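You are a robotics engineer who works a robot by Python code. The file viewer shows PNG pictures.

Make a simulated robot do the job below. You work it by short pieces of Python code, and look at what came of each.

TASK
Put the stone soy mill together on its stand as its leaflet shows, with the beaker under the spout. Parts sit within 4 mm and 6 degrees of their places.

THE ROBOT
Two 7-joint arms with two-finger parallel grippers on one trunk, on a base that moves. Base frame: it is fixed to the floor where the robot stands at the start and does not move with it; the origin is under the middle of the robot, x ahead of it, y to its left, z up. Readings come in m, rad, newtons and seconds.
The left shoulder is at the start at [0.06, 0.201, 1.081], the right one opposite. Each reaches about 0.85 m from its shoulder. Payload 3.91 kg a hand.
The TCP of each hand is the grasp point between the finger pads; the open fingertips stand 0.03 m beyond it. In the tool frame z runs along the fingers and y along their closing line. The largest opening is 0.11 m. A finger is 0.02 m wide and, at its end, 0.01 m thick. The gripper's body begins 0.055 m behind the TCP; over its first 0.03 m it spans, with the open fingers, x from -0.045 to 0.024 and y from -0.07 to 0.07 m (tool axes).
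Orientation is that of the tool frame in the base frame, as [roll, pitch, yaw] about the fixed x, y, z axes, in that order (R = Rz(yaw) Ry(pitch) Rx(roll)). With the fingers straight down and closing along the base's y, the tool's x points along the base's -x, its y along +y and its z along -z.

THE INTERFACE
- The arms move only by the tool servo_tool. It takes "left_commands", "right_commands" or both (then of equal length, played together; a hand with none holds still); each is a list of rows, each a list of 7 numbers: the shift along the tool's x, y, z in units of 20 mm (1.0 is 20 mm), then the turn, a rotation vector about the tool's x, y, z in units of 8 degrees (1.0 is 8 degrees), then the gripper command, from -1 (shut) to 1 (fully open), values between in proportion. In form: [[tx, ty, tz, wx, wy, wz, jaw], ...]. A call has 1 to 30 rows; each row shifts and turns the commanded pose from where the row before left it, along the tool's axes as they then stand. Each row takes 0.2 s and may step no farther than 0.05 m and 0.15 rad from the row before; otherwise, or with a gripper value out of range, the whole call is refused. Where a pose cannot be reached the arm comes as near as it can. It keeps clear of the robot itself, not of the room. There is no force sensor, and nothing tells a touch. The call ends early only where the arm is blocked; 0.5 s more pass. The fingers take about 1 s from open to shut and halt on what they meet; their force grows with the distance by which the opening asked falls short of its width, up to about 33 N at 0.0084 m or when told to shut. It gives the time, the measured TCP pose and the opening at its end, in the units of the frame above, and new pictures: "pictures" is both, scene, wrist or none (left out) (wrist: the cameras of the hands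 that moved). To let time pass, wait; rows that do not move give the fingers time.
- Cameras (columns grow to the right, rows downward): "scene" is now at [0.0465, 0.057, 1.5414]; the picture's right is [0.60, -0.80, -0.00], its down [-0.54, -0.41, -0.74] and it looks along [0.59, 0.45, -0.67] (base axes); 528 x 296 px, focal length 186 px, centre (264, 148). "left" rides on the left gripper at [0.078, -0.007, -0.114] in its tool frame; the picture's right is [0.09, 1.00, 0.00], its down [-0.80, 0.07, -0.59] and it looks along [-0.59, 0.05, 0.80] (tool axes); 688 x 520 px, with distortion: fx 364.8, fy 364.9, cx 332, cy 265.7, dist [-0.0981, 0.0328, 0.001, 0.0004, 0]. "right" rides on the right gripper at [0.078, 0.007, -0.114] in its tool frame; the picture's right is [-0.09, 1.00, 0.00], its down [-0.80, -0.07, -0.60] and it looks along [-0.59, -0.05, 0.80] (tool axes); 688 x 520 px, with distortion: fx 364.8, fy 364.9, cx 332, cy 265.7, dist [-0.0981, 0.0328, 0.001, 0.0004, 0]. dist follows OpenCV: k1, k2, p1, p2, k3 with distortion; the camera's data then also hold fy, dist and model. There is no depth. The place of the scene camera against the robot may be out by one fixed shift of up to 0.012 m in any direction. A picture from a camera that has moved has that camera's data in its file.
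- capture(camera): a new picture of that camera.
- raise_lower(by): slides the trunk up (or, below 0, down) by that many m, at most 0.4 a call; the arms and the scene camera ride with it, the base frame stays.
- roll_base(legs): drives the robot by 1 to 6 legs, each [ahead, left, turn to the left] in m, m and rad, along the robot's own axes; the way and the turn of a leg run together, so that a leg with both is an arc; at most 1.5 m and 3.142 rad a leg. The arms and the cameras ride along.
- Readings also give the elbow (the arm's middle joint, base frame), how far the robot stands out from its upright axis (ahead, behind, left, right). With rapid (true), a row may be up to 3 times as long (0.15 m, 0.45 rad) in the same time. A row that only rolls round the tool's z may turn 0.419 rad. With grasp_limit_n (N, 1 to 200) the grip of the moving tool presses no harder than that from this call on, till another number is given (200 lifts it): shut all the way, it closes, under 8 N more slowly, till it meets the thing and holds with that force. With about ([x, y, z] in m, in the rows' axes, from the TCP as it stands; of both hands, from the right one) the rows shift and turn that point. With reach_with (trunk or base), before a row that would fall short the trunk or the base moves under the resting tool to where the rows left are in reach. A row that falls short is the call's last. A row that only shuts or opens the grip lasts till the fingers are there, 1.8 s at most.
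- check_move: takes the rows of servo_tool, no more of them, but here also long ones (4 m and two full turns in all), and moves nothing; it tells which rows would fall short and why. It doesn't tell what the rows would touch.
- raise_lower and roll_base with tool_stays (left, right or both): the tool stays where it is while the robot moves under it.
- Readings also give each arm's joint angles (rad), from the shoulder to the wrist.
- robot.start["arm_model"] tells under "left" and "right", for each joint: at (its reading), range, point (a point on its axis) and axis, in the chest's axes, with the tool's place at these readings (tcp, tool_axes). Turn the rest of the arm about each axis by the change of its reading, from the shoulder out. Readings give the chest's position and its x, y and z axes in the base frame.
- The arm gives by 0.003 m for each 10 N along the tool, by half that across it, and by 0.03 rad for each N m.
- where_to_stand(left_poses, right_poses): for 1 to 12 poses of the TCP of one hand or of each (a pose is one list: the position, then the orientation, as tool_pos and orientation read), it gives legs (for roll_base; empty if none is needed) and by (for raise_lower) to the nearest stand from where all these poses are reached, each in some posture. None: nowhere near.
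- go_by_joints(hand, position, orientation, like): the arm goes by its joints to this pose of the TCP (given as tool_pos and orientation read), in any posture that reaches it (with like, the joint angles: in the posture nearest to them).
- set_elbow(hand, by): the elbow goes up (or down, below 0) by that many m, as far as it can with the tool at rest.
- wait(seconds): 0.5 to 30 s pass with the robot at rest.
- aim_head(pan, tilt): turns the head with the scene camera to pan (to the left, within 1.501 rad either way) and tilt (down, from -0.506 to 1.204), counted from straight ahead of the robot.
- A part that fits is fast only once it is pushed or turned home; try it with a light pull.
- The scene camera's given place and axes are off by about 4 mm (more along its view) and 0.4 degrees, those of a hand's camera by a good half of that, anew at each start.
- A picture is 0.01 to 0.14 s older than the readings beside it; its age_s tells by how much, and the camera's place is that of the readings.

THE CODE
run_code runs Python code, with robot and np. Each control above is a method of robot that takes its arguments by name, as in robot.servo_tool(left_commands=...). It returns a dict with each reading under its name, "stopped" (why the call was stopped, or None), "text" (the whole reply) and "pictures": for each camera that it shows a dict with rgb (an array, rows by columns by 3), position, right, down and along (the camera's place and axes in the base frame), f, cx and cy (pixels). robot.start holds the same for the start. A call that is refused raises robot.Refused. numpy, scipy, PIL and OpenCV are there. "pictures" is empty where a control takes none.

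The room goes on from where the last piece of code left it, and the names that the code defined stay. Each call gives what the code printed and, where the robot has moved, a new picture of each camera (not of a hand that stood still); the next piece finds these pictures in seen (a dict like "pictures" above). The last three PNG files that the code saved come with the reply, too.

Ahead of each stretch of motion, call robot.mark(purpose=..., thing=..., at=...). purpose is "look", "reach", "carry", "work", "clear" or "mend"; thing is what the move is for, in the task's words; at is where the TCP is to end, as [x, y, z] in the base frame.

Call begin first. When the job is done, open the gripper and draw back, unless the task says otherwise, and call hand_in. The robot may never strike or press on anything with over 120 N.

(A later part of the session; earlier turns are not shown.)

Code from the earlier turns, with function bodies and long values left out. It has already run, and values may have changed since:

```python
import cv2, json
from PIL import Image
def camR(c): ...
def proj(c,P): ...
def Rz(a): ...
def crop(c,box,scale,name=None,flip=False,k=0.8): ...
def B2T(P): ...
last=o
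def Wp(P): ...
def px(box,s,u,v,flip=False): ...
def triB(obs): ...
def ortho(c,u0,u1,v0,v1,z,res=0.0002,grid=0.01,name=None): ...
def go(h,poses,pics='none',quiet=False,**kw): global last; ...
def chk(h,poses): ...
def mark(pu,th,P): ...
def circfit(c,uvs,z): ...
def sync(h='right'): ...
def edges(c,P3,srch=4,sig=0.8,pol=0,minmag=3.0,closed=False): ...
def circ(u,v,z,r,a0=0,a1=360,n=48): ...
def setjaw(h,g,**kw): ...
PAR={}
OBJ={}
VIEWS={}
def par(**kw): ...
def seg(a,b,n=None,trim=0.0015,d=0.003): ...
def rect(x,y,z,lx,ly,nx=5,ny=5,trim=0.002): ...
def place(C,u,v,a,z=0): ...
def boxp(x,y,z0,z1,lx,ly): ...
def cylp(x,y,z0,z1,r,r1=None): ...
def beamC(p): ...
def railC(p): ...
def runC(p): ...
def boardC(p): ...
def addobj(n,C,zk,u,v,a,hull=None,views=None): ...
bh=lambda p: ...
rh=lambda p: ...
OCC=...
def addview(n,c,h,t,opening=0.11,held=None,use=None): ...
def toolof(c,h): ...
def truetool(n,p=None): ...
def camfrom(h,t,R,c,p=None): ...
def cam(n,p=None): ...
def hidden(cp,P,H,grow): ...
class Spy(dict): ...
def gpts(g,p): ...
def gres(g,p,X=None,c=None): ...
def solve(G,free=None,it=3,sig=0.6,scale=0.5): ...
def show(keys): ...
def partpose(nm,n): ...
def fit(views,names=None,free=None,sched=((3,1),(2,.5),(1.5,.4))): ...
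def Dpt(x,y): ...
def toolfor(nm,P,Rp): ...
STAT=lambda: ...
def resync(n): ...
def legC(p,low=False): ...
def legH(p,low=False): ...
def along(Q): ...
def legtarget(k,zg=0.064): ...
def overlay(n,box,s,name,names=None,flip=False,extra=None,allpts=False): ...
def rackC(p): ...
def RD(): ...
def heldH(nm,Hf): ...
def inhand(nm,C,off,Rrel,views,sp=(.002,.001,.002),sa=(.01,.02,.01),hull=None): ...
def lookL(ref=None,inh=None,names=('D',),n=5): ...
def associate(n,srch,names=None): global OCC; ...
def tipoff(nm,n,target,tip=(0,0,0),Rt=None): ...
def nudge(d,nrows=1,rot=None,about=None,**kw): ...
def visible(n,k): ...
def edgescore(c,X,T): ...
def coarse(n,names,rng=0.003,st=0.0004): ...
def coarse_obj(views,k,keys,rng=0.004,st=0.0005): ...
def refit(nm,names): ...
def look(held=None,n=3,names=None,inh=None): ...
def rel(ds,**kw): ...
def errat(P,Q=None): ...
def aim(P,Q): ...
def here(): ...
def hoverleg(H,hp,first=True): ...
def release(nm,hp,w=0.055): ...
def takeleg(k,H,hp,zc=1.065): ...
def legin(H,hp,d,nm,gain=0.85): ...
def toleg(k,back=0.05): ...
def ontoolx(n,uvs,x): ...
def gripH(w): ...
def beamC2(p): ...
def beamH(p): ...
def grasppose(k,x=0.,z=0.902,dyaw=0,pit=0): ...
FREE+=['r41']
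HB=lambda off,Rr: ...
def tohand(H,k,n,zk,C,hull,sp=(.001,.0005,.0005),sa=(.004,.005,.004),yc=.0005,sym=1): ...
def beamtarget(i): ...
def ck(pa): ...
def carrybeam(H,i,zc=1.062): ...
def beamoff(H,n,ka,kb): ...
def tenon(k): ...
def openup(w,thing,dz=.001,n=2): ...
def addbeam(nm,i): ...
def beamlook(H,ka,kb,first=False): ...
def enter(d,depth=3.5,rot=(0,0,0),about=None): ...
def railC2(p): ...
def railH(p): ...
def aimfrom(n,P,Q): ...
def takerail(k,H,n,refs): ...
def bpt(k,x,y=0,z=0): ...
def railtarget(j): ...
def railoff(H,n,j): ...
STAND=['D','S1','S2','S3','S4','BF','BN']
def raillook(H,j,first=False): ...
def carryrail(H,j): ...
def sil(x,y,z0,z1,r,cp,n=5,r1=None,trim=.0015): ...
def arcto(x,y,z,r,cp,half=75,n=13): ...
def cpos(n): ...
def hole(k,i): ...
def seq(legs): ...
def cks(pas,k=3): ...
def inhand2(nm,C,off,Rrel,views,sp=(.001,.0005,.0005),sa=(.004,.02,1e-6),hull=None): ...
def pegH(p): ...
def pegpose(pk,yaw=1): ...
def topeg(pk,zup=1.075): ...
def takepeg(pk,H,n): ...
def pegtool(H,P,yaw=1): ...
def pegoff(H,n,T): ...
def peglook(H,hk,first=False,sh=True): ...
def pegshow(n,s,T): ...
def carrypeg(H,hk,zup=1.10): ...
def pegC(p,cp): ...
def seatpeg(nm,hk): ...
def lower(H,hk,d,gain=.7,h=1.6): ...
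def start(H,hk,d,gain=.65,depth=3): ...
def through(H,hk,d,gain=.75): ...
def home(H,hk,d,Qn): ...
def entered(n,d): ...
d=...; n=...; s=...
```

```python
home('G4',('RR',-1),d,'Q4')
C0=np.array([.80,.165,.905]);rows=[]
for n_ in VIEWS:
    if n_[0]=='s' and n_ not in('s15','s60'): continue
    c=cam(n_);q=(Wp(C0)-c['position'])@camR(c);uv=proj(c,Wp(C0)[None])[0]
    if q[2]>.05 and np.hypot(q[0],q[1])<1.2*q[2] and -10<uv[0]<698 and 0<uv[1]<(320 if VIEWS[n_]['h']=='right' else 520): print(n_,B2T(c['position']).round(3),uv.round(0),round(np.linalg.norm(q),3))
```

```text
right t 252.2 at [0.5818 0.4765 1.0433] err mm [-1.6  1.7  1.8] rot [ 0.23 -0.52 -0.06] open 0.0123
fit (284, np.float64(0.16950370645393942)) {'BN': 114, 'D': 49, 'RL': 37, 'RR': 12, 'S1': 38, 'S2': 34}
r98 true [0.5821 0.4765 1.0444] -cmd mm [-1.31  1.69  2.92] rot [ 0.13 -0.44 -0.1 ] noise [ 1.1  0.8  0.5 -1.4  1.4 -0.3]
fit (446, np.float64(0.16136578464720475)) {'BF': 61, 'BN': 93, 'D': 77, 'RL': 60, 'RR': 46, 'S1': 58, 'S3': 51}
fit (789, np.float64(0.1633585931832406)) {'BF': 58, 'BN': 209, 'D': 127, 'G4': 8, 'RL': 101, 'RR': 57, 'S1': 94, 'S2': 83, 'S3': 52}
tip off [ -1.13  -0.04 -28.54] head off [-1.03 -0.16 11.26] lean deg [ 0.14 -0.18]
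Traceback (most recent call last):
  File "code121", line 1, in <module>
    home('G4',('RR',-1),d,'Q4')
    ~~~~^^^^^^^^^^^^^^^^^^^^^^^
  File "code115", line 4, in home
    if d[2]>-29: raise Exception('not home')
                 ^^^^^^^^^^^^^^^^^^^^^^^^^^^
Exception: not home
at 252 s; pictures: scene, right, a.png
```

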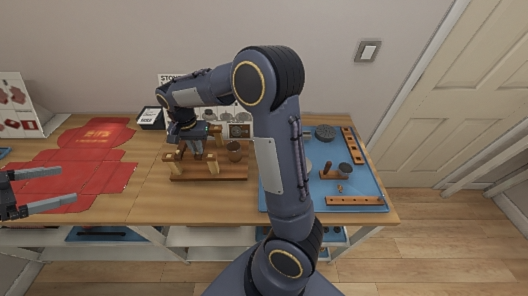

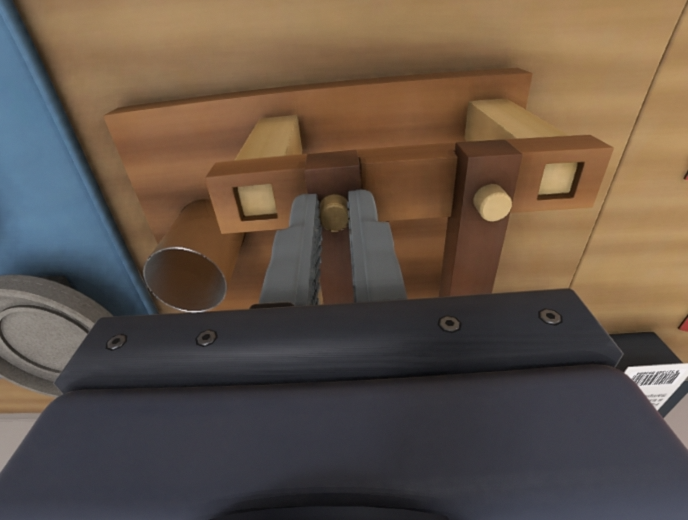

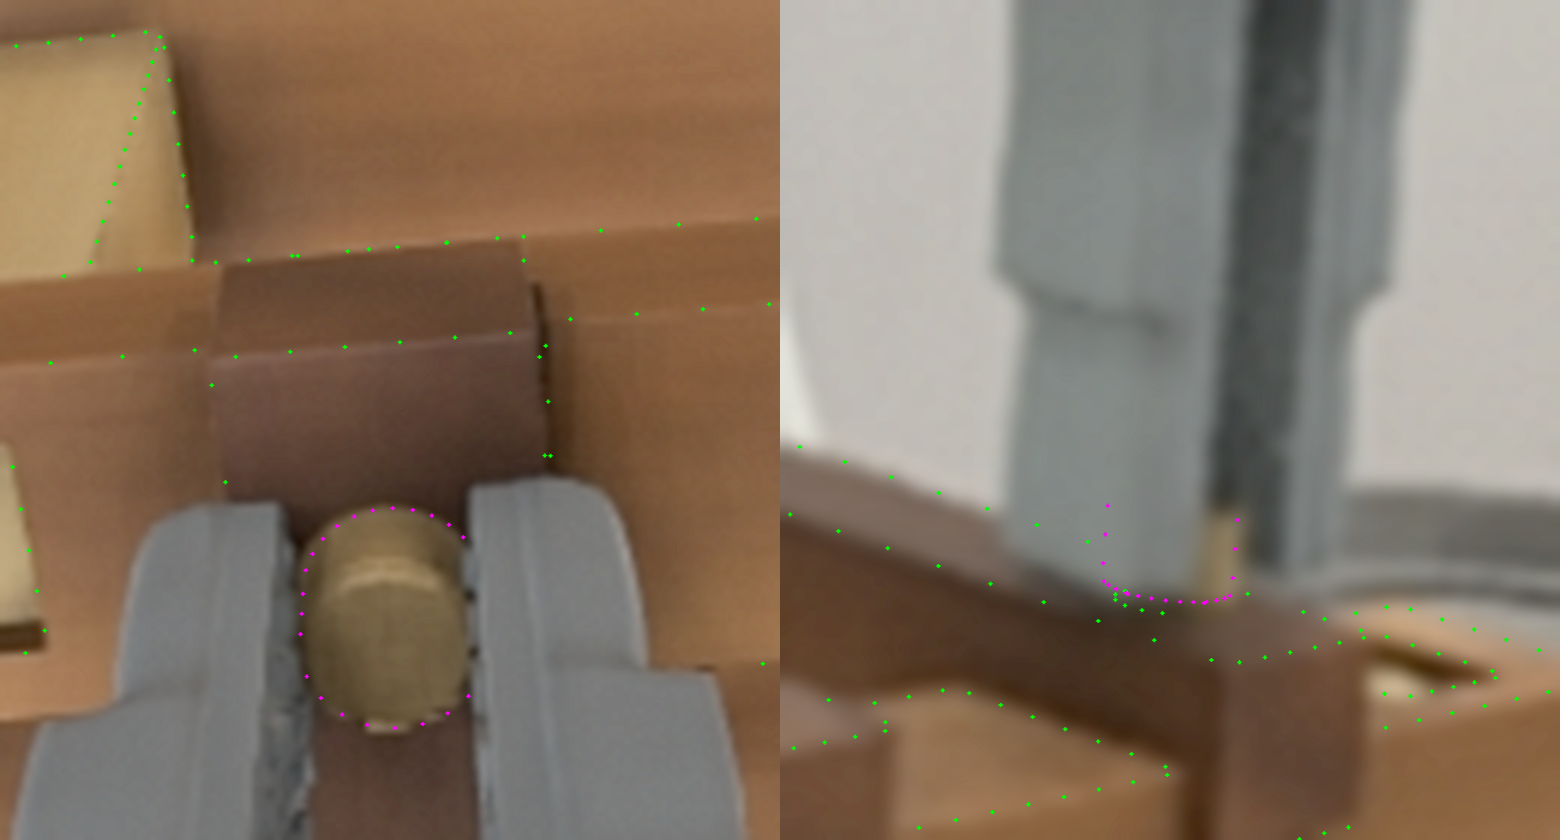

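```python
openup(.028,'peg',dz=.005);seatpeg('Q4',('RR',-1))
n=look(names=STAND);s=lookL(n,None,['D','S1','S3','BN','BF','RL','RR']);pegshow(n,s,hole('RR',-1))
C0=np.array([.80,.165,.905]);rows=[]
for n_ in VIEWS:
    if n_[0]=='s' and n_ not in('s15','s60'): continue
    c=cam(n_);q=(Wp(C0)-c['position'])@camR(c);uv=proj(c,Wp(C0)[None])[0]
    if q[2]>.05 and np.hypot(q[0],q[1])<1.2*q[2] and -10<uv[0]<698 and 0<uv[1]<(320 if VIEWS[n_]['h']=='right' else 520): print(n_,B2T(c['position']).round(3),uv.round(0),round(np.linalg.norm(q),3))
```

```text
right t 253.1 at [0.5815 0.4762 1.0432] err mm [-1.9  1.4 -3.3] rot [-0.13 -0.12 -0.  ] open 0.0283
fit (287, np.float64(0.15294025874297035)) {'BN': 102, 'D': 50, 'RL': 35, 'RR': 27, 'S1': 40, 'S2': 33}
r99 true [0.5817 0.4763 1.0442] -cmd mm [-1.69  1.49 -2.26] rot [-0.27 -0.06 -0.08] noise [-0.1  1.3 -0.1  0.5  0.9 -1. ]
fit (449, np.float64(0.15191379766696333)) {'BF': 62, 'BN': 96, 'D': 74, 'RL': 62, 'RR': 46, 'S1': 59, 'S3': 50}
r0 [ 0.27  -0.129  1.325] [593. 316.] 0.738
r3 [ 0.499 -0.04   1.227] [526. 294.] 0.486
r4 [ 0.593 -0.042  1.122] [604. 292.] 0.365
r5 [0.645 0.009 1.093] [584. 272.] 0.29
r8 [0.59  0.309 1.137] [193. 311.] 0.344
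l0 [0.388 0.261 1.241] [303. 361.] 0.54
l1 [0.27  0.832 1.132] [248. 145.] 0.882
r11 [ 0.501 -0.168  1.079] [694. 212.] 0.48
s15 [0.269 0.833 1.132] [248. 144.] 0.883
r38 [0.462 0.442 1.039] [ 86. 305.] 0.457
r39 [0.462 0.441 1.03 ] [ 84. 312.] 0.454
s60 [0.269 0.832 1.132] [248. 143.] 0.882
r61 [0.572 0.483 1.158] [ 40. 314.] 0.466
r62 [0.573 0.484 1.151] [ 28. 320.] 0.463
r63 [0.574 0.484 1.151] [ 29. 318.] 0.463
r64 [0.574 0.483 1.152] [ 32. 315.] 0.462
r65 [0.571 0.483 1.146] [ 28. 318.] 0.46
r80 [0.656 0.483 1.197] [ 19. 226.] 0.455
r81 [0.657 0.485 1.192] [ 13. 227.] 0.453
r82 [0.658 0.486 1.188] [  9. 229.] 0.45
r83 [0.657 0.486 1.166] [ -8. 242.] 0.438
at 253 s; pictures: scene, right, a.png
```

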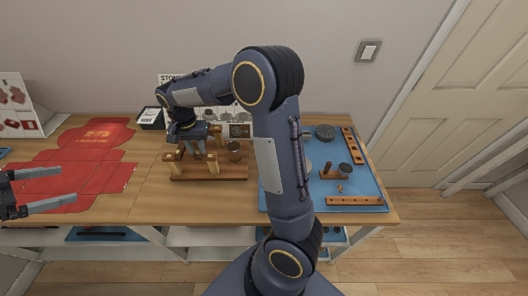

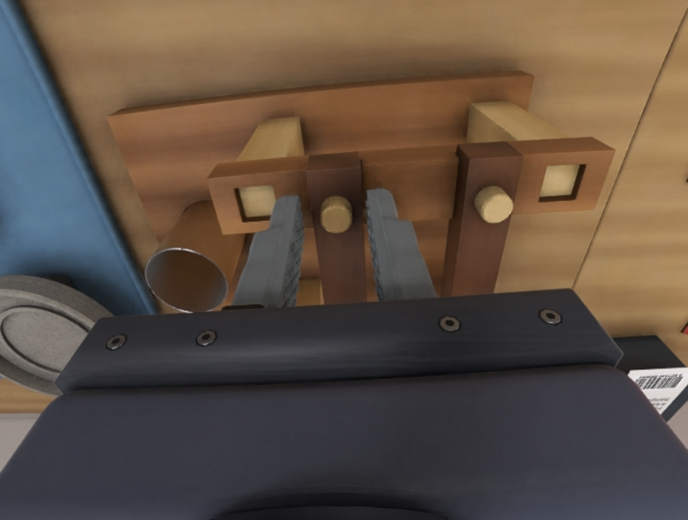

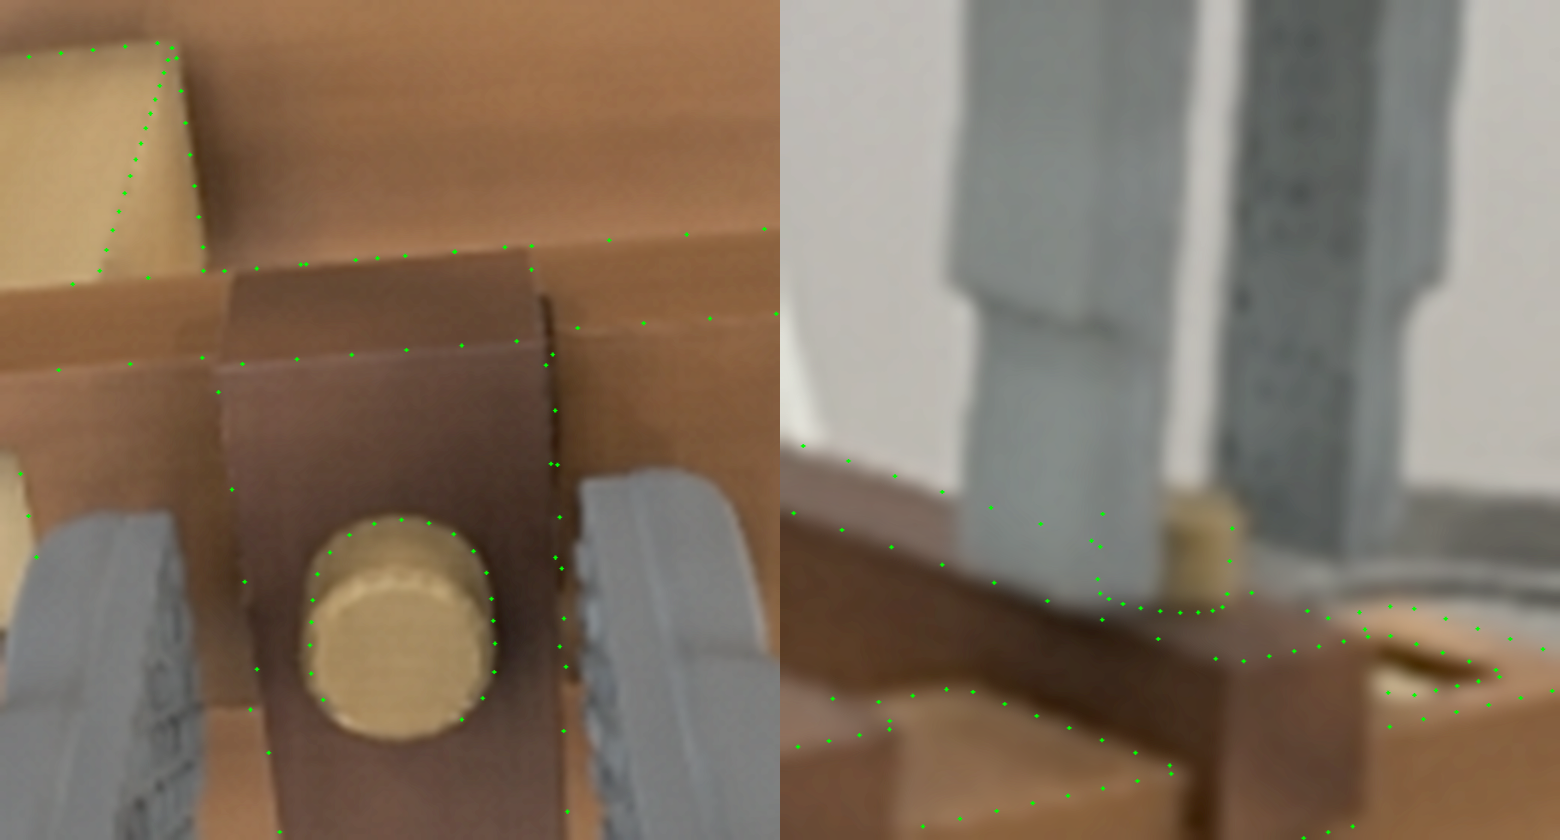

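```python
def cropat(n,P,hw,hh,s,flip=True):
    c=cam(n);uv=proj(c,Wp(np.array(P))[None])[0].round().astype(int);x=int(np.clip(uv[0]-hw,0,688-2*hw));y=int(np.clip(uv[1]-hh,0,520-2*hh));box=(x,y,x+2*hw,y+2*hh)
    print(n,box);im=crop(c,box,s,None,flip=flip);return np.clip((im/255.)**0.8*270,0,255).astype(np.uint8)
a=cropat('l0',[.80,.14,.9],100,70,7);Image.fromarray(a).save('a.png')
a=cropat('r5',[.79,.12,.9],150,100,5);Image.fromarray(a).save('b.png')
a=cropat('s15',[.80,.15,.9],60,35,12);Image.fromarray(a).save('c.png')
```

```text
l0 (186, 289, 386, 429)
r5 (369, 159, 669, 359)
s15 (184, 108, 304, 178)
at 253 s; pictures: a.png, b.png, c.png
```

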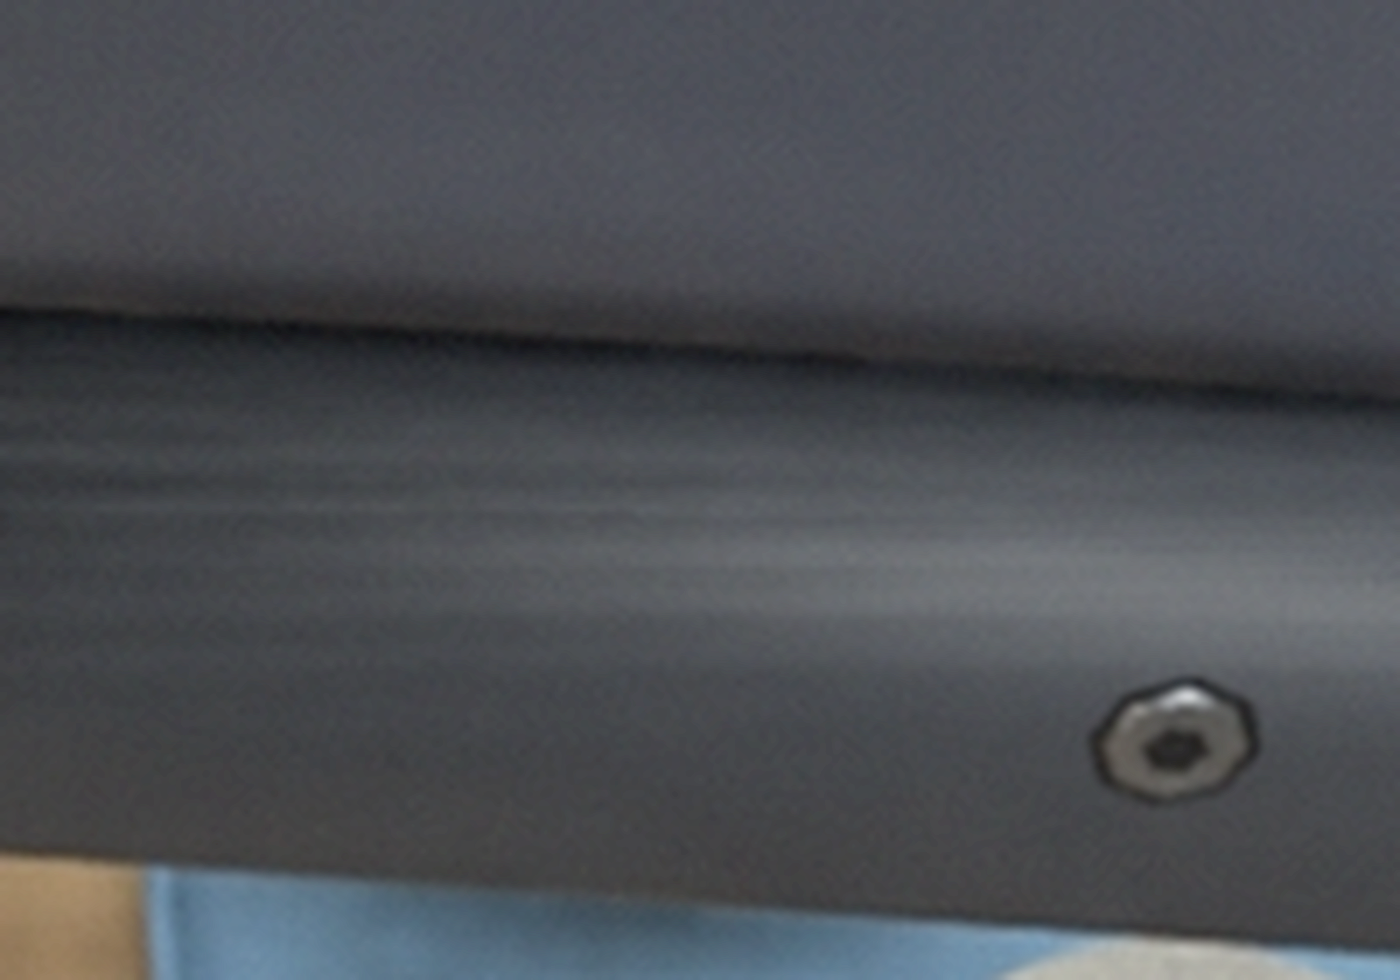

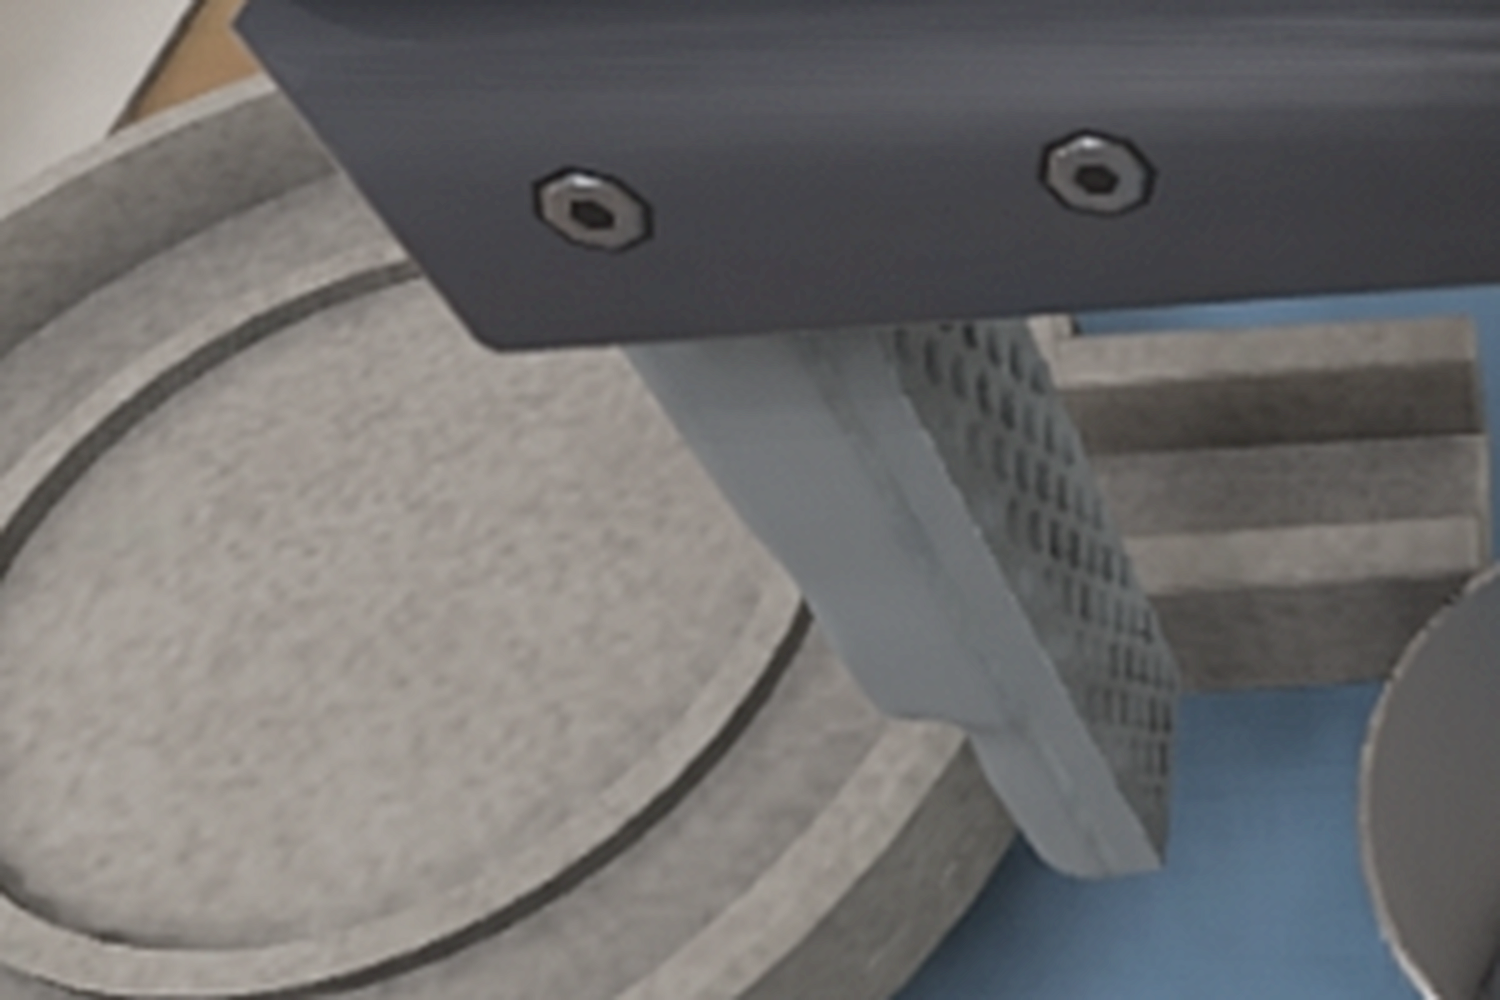

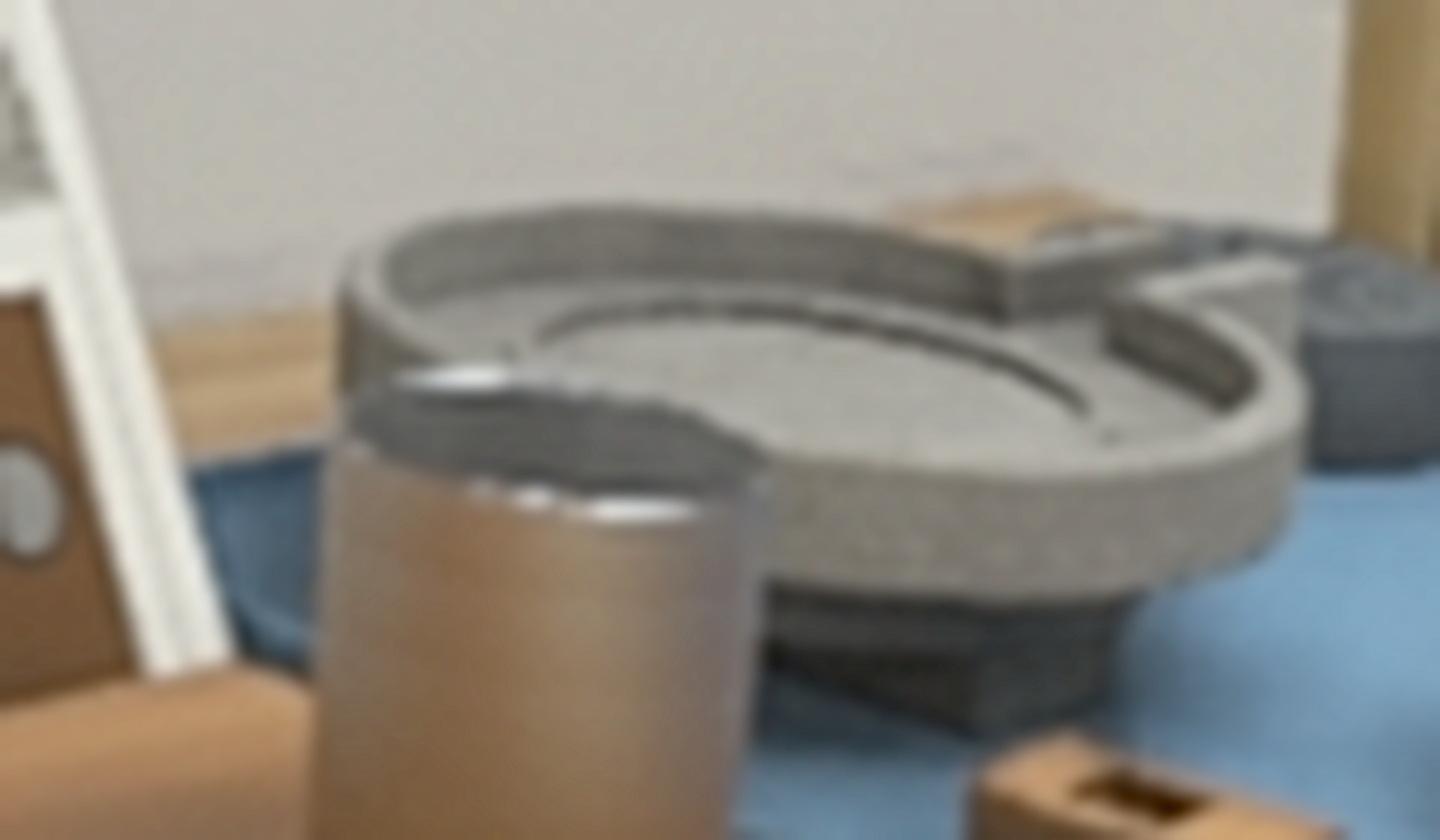

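```python
a=cropat('r4',[.79,.12,.9],130,80,3);b=cropat('r11',[.79,.12,.9],130,80,3);c=cropat('r8',[.79,.12,.9],130,80,3);d_=cropat('r38',[.79,.12,.9],130,80,3)
Image.fromarray(np.vstack([np.hstack([a,b]),np.hstack([c,d_])])).save('a.png')
a=cropat('r3',[.79,.12,.9],130,80,3);b=cropat('r59',[.75,.15,.9],130,80,3);c=cropat('r94',[.79,.16,.9],130,80,3);d_=cropat('r80',[.79,.12,.9],130,80,3)
Image.fromarray(np.vstack([np.hstack([a,b]),np.hstack([c,d_])])).save('b.png')
print([k for k in VIEWS if k[0] in 'sl'])
a=cropat('l1',[.80,.15,.9],60,35,12);Image.fromarray(a).save('c.png')
```

```text
r4 (422, 202, 682, 362)
r11 (428, 125, 688, 285)
r8 (14, 221, 274, 381)
r38 (0, 219, 260, 379)
r3 (359, 207, 619, 367)
r59 (0, 244, 260, 404)
r94 (0, 242, 260, 402)
r80 (0, 137, 260, 297)
['l0', 'lf1', 'l1', 's15', 's16', 's19', 's21', 's25', 's27', 's33', 's36', 's38', 's41', 's43', 's44', 's45', 's47', 's49', 's50', 's51', 's52', 's54', 's55', 's56', 's57', 's58', 's60', 's61', 's62', 's63', 's64', 's65', 's66', 's70', 's71', 's72', 's73', 's74', 's75', 's76', 's77', 's78', 's80', 's81', 's82', 's83', 's84', 's85', 's87', 's88', 's89', 's90', 's91', 's92', 's94', 's95', 's96', 's97', 's98', 's99']
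l1 (184, 108, 304, 178)
at 253 s; pictures: a.png, b.png, c.png
```

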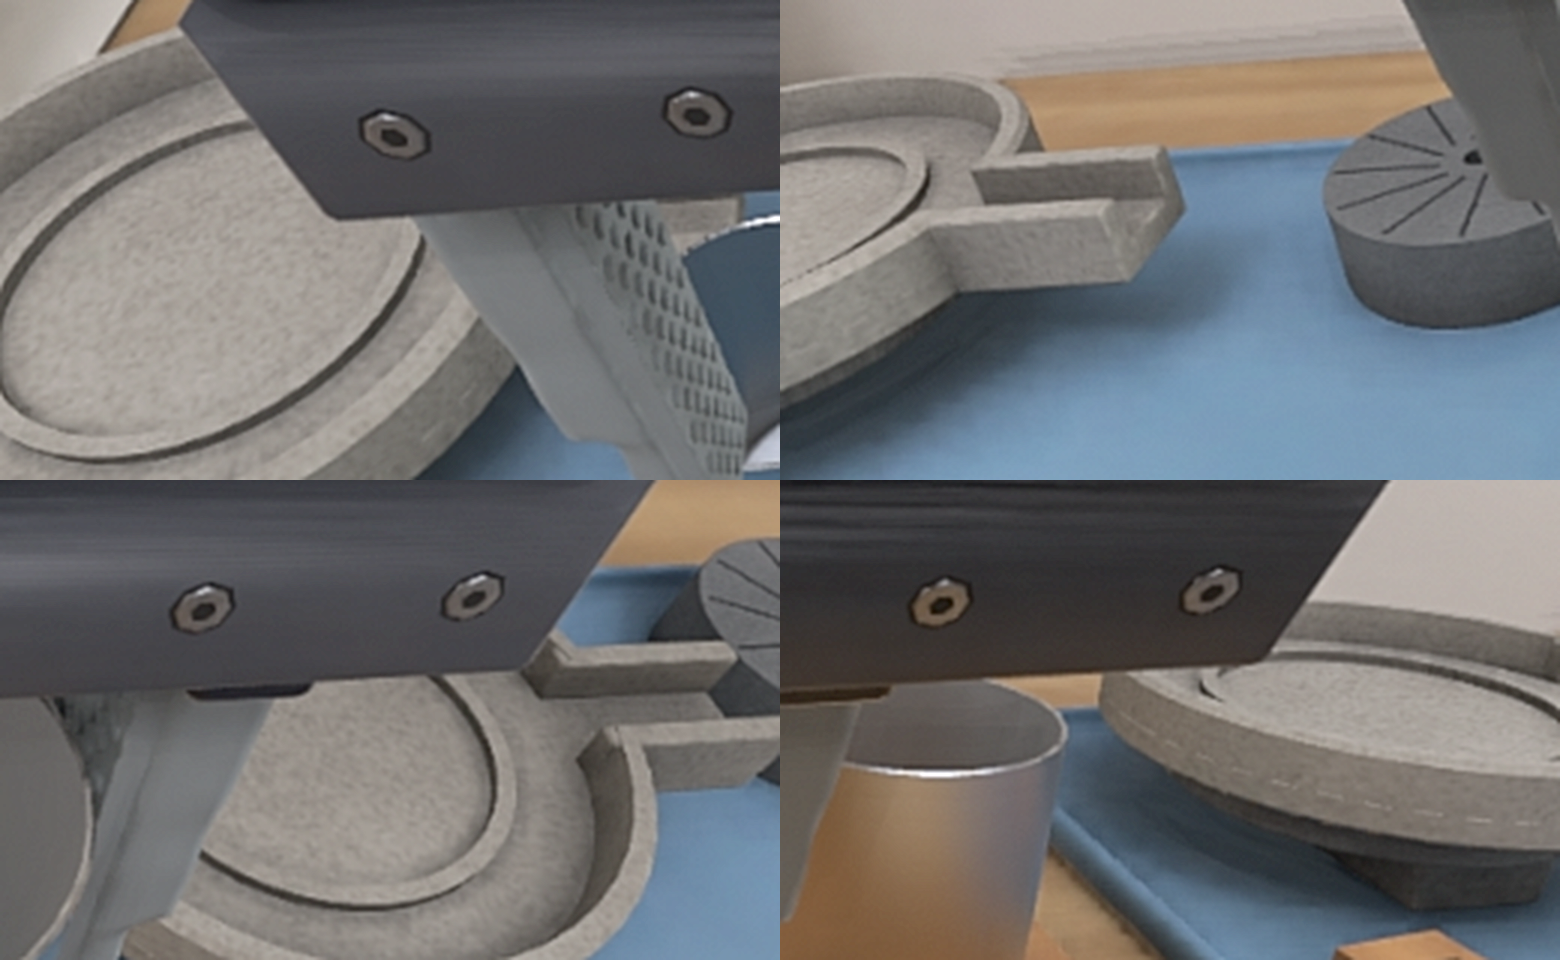

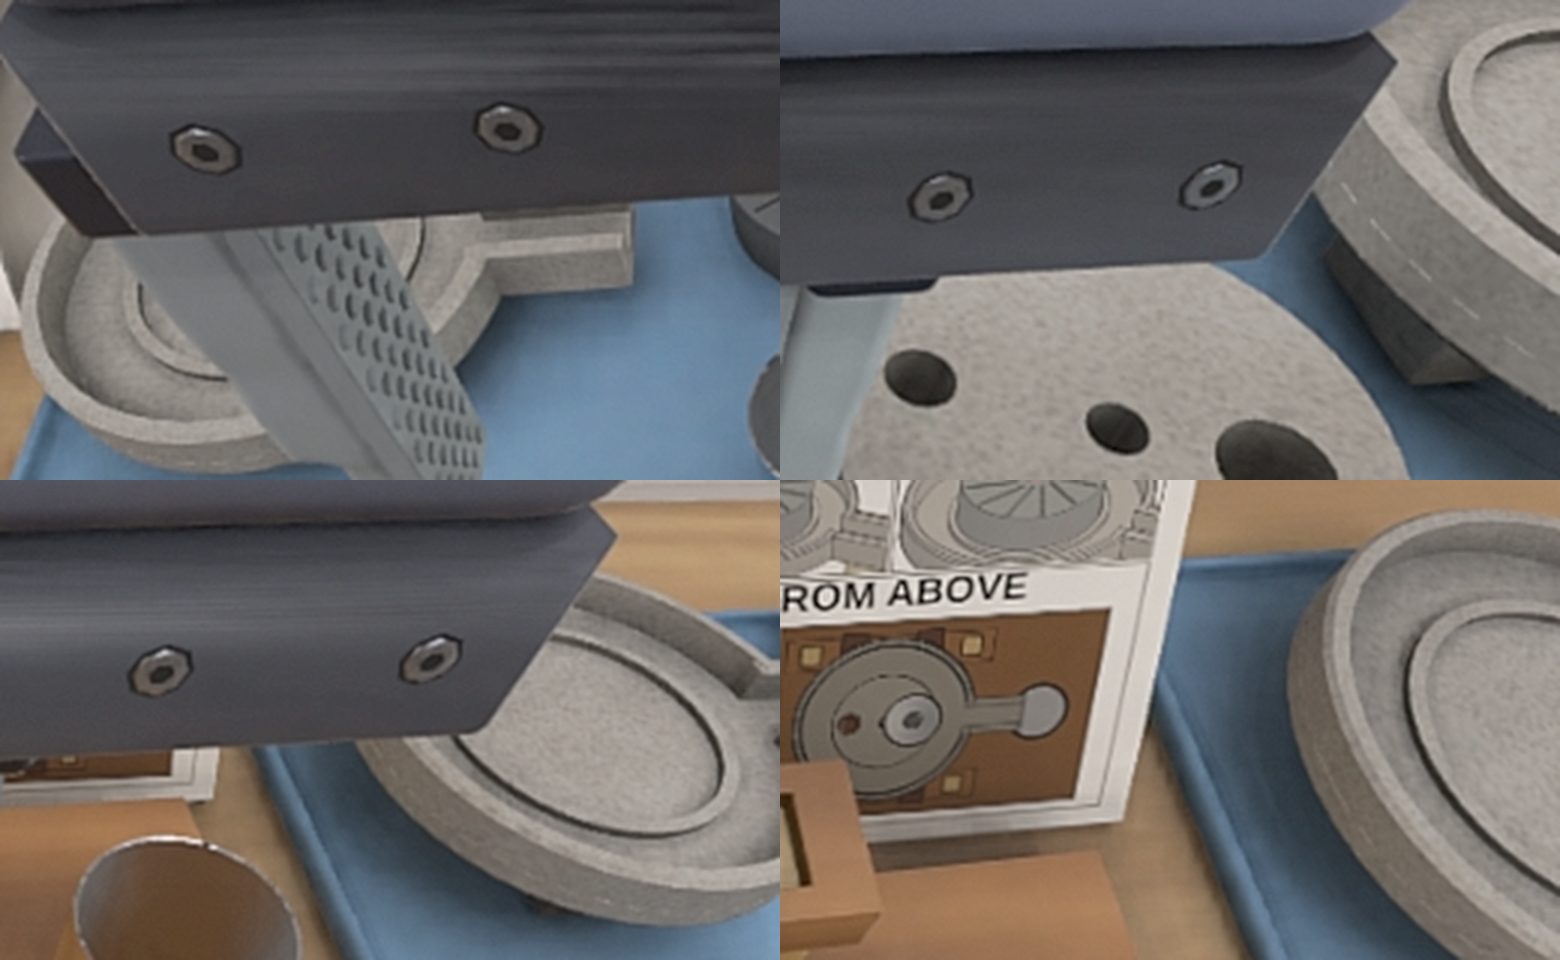

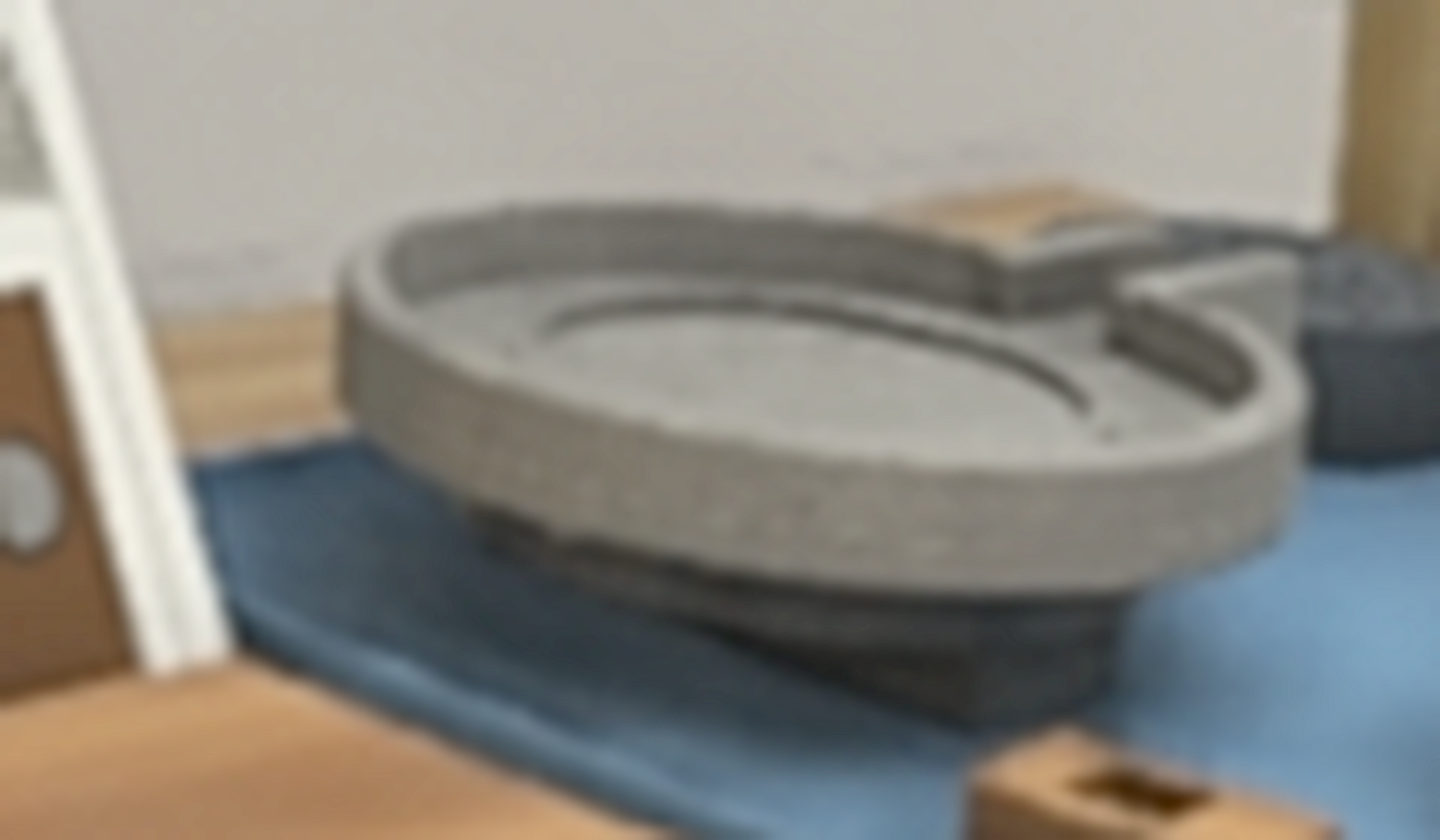

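```python
BX={'r4':((422,202,682,362),3),'r11':((428,125,688,285),3),'r8':((14,221,274,381),3),'r38':((0,219,260,379),3),'r3':((359,207,619,367),3),'r59':((0,244,260,404),3),'r94':((0,242,260,402),3),'r80':((0,137,260,297),3),'l1':((184,108,304,178),12),'r5':((369,159,669,359),5)}
def T3(**o): 
    P,r=triB([(cam(k),px(*BX[k],*v,True)) for k,v in o.items()]);print(P,np.round([np.linalg.norm(x) for x in r],1))
T3(r11=(330,203),r3=(628,232),l1=(1295,265))
T3(r11=(386,146),r5=(1473,315),r8=(728,163))
T3(r11=(350,281),r3=(633,285))
T3(r38=(640,428),l1=(975,728))
T3(r38=(755,420),r59=(632,383),l1=(1112,690))
T3(r11=(178,291),r3=(503,295))
T3(r11=(153,226),r3=(487,261))
for z in(.918,.921): 
    print(circfit(cam('l1'),[px(*BX['l1'],*v,True) for v in((342,290),(420,362),(600,425),(850,470),(1100,478),(1270,440),(1305,390),(900,225),(700,205),(500,207),(380,235))],z))
```

```text
[0.7586 0.0197 0.9256] [1.5 1.9 1. ]
[0.7911 0.0211 0.9254] [0.3 0.8 0.4]
[0.7549 0.0211 0.9025] [0.1 0.1]
[0.7195 0.1721 0.8676] [0.5 0.2]
[0.7173 0.1347 0.8685] [0.7 0.2 0.2]
[0.7532 0.0696 0.904 ] [0.4 0.2]
[0.7542 0.0698 0.9243] [1.  0.7]
(array([0.7867, 0.1383, 0.093 ]), np.float64(0.004017589460545187))
(array([0.7795, 0.148 , 0.0917]), np.float64(0.003961311606014109))
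at 253 s; pictures: none, as the robot has not moved
```

```python
par(baz=(.926,.002),baR=(.088,.003),bar=(.080,.003),bah=(.023,.003),baf=(.016,.003),bgo=(.056,.003),bgi=(.051,.003),bgz=(.013,.003),
    bsL=(.132,.004),bsW=(.0185,.002),bsw=(.011,.002),bsz=(.001,.002),bpR=(.06,.006),bpz=(.038,.005),bkx=(.019,.004),bky=(.054,.005),bkz=(.059,.002))
# part frame: origin rim-top centre, +x along the spout
def basinC(p,cp):
    a0=np.degrees(np.arctan2(cp[1],cp[0]));W_,w_,L=p['bsW'],p['bsw'],p['bsL'];zs=-p['bsz'];out=[]
    out+=[circ(0,0,0,p['baR'],18,342,60),circ(0,0,0,p['bar'],18,342,56),circ(0,0,-p['bah'],p['baR'],18,342,60),circ(0,0,-p['baf'],p['bar'],18,342,50)]
    out+=[circ(0,0,-p['bgz'],p['bgo'],n=41),circ(0,0,-p['bgz'],p['bgi'],n=41)]
    for s in(-1,1):
        out+=[seg([.092,s*W_,zs],[L,s*W_,zs],7),seg([.085,s*w_,zs],[L,s*w_,zs],8),seg([.09,s*W_,-p['bah']],[L,s*W_,-p['bah']],7),seg([.085,s*w_,-p['baf']],[L,s*w_,-p['baf']],7),
              seg([L,s*W_,zs],[L,s*W_,-p['bah']],5),seg([L,s*W_,zs],[L,s*w_,zs],3)]
    out+=[seg([L,-W_,-p['bah']],[L,W_,-p['bah']],6)]+sil(0,0,-p['bah'],0,p['baR'],cp,5)
    return out
def footC(p,cp):
    kx,ky,kz=p['bkx'],p['bky'],-p['bkz']
    out=rect(0,0,kz,2*kx,2*ky,8,16)+[seg([i*kx,j*ky,kz],[i*kx,j*ky,-p['bpz']],5) for i in(-1,1) for j in(-1,1)]
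    return out+[circ(0,0,-p['bpz'],p['bpR'],n=49)]
def basinH(p):
    H=[cylp(0,0,-p['bah'],-p['baf'],p['baR']),boxp((.08+p['bsL'])/2,0,-p['bah'],-p['baf'],p['bsL']-.08,2*p['bsW']),cylp(0,0,-p['bpz'],-p['bah'],p['bpR']),boxp(0,0,-p['bkz'],-p['bpz'],2*p['bkx'],2*p['bky'])]
    for s in(-1,1): H.append(boxp((.08+p['bsL'])/2,s*(p['bsW']+p['bsw'])/2,-p['bah'],-p['bsz'],p['bsL']-.08,p['bsW']-p['bsw']))
    A=np.linspace(10,350,25)
    for a,b in zip(A[:-1],A[1:]): H.append(np.concatenate([circ(0,0,z,r,a,b,3 if r>.085 else 2) for z in(0,-p['bah']) for r in(p['baR']-.0003,p['bar']+.0008)]))
    return H
def addpv(k,C,zk,u,v,a,hull=None,views=None):
    addobj(k,None,zk,u,v,a,hull,views);h0=OBJ[k]['hull']
    def f(p,n):
        cl=Rz(np.degrees(p[k+'a'])).T@(cpos(n)-[p[k+'u'],p[k+'v'],p[zk]]);return place(C(p,cl),p[k+'u'],p[k+'v'],p[k+'a'],p[zk])
    OBJ[k].update(f=f,pv=True,hull=(lambda p,n:h0(p)) if hull else None)
addpv('BA',lambda p,c:basinC(p,c)+footC(p,c),'baz',(.772,.004),(.153,.004),-89,basinH)
OCC[2]=(OCC[2][0],[-1,-1])
def quad(ks,name,names=['BA']):
    ims=[cv2.resize(overlay(k,BX[k][0],BX[k][1],None,names,flip=True).copy(),(780,480),interpolation=cv2.INTER_AREA) for k in ks]
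    Image.fromarray(np.vstack([np.hstack(ims[:2]),np.hstack(ims[2:])])).save(name)
quad(['r4','r11','r8','r38'],'a.png');quad(['r3','r59','r94','r80'],'b.png');overlay('l1',*BX['l1'],'c.png',['BA'],flip=True)
```

```text
at 253 s; pictures: a.png, b.png, c.png
```

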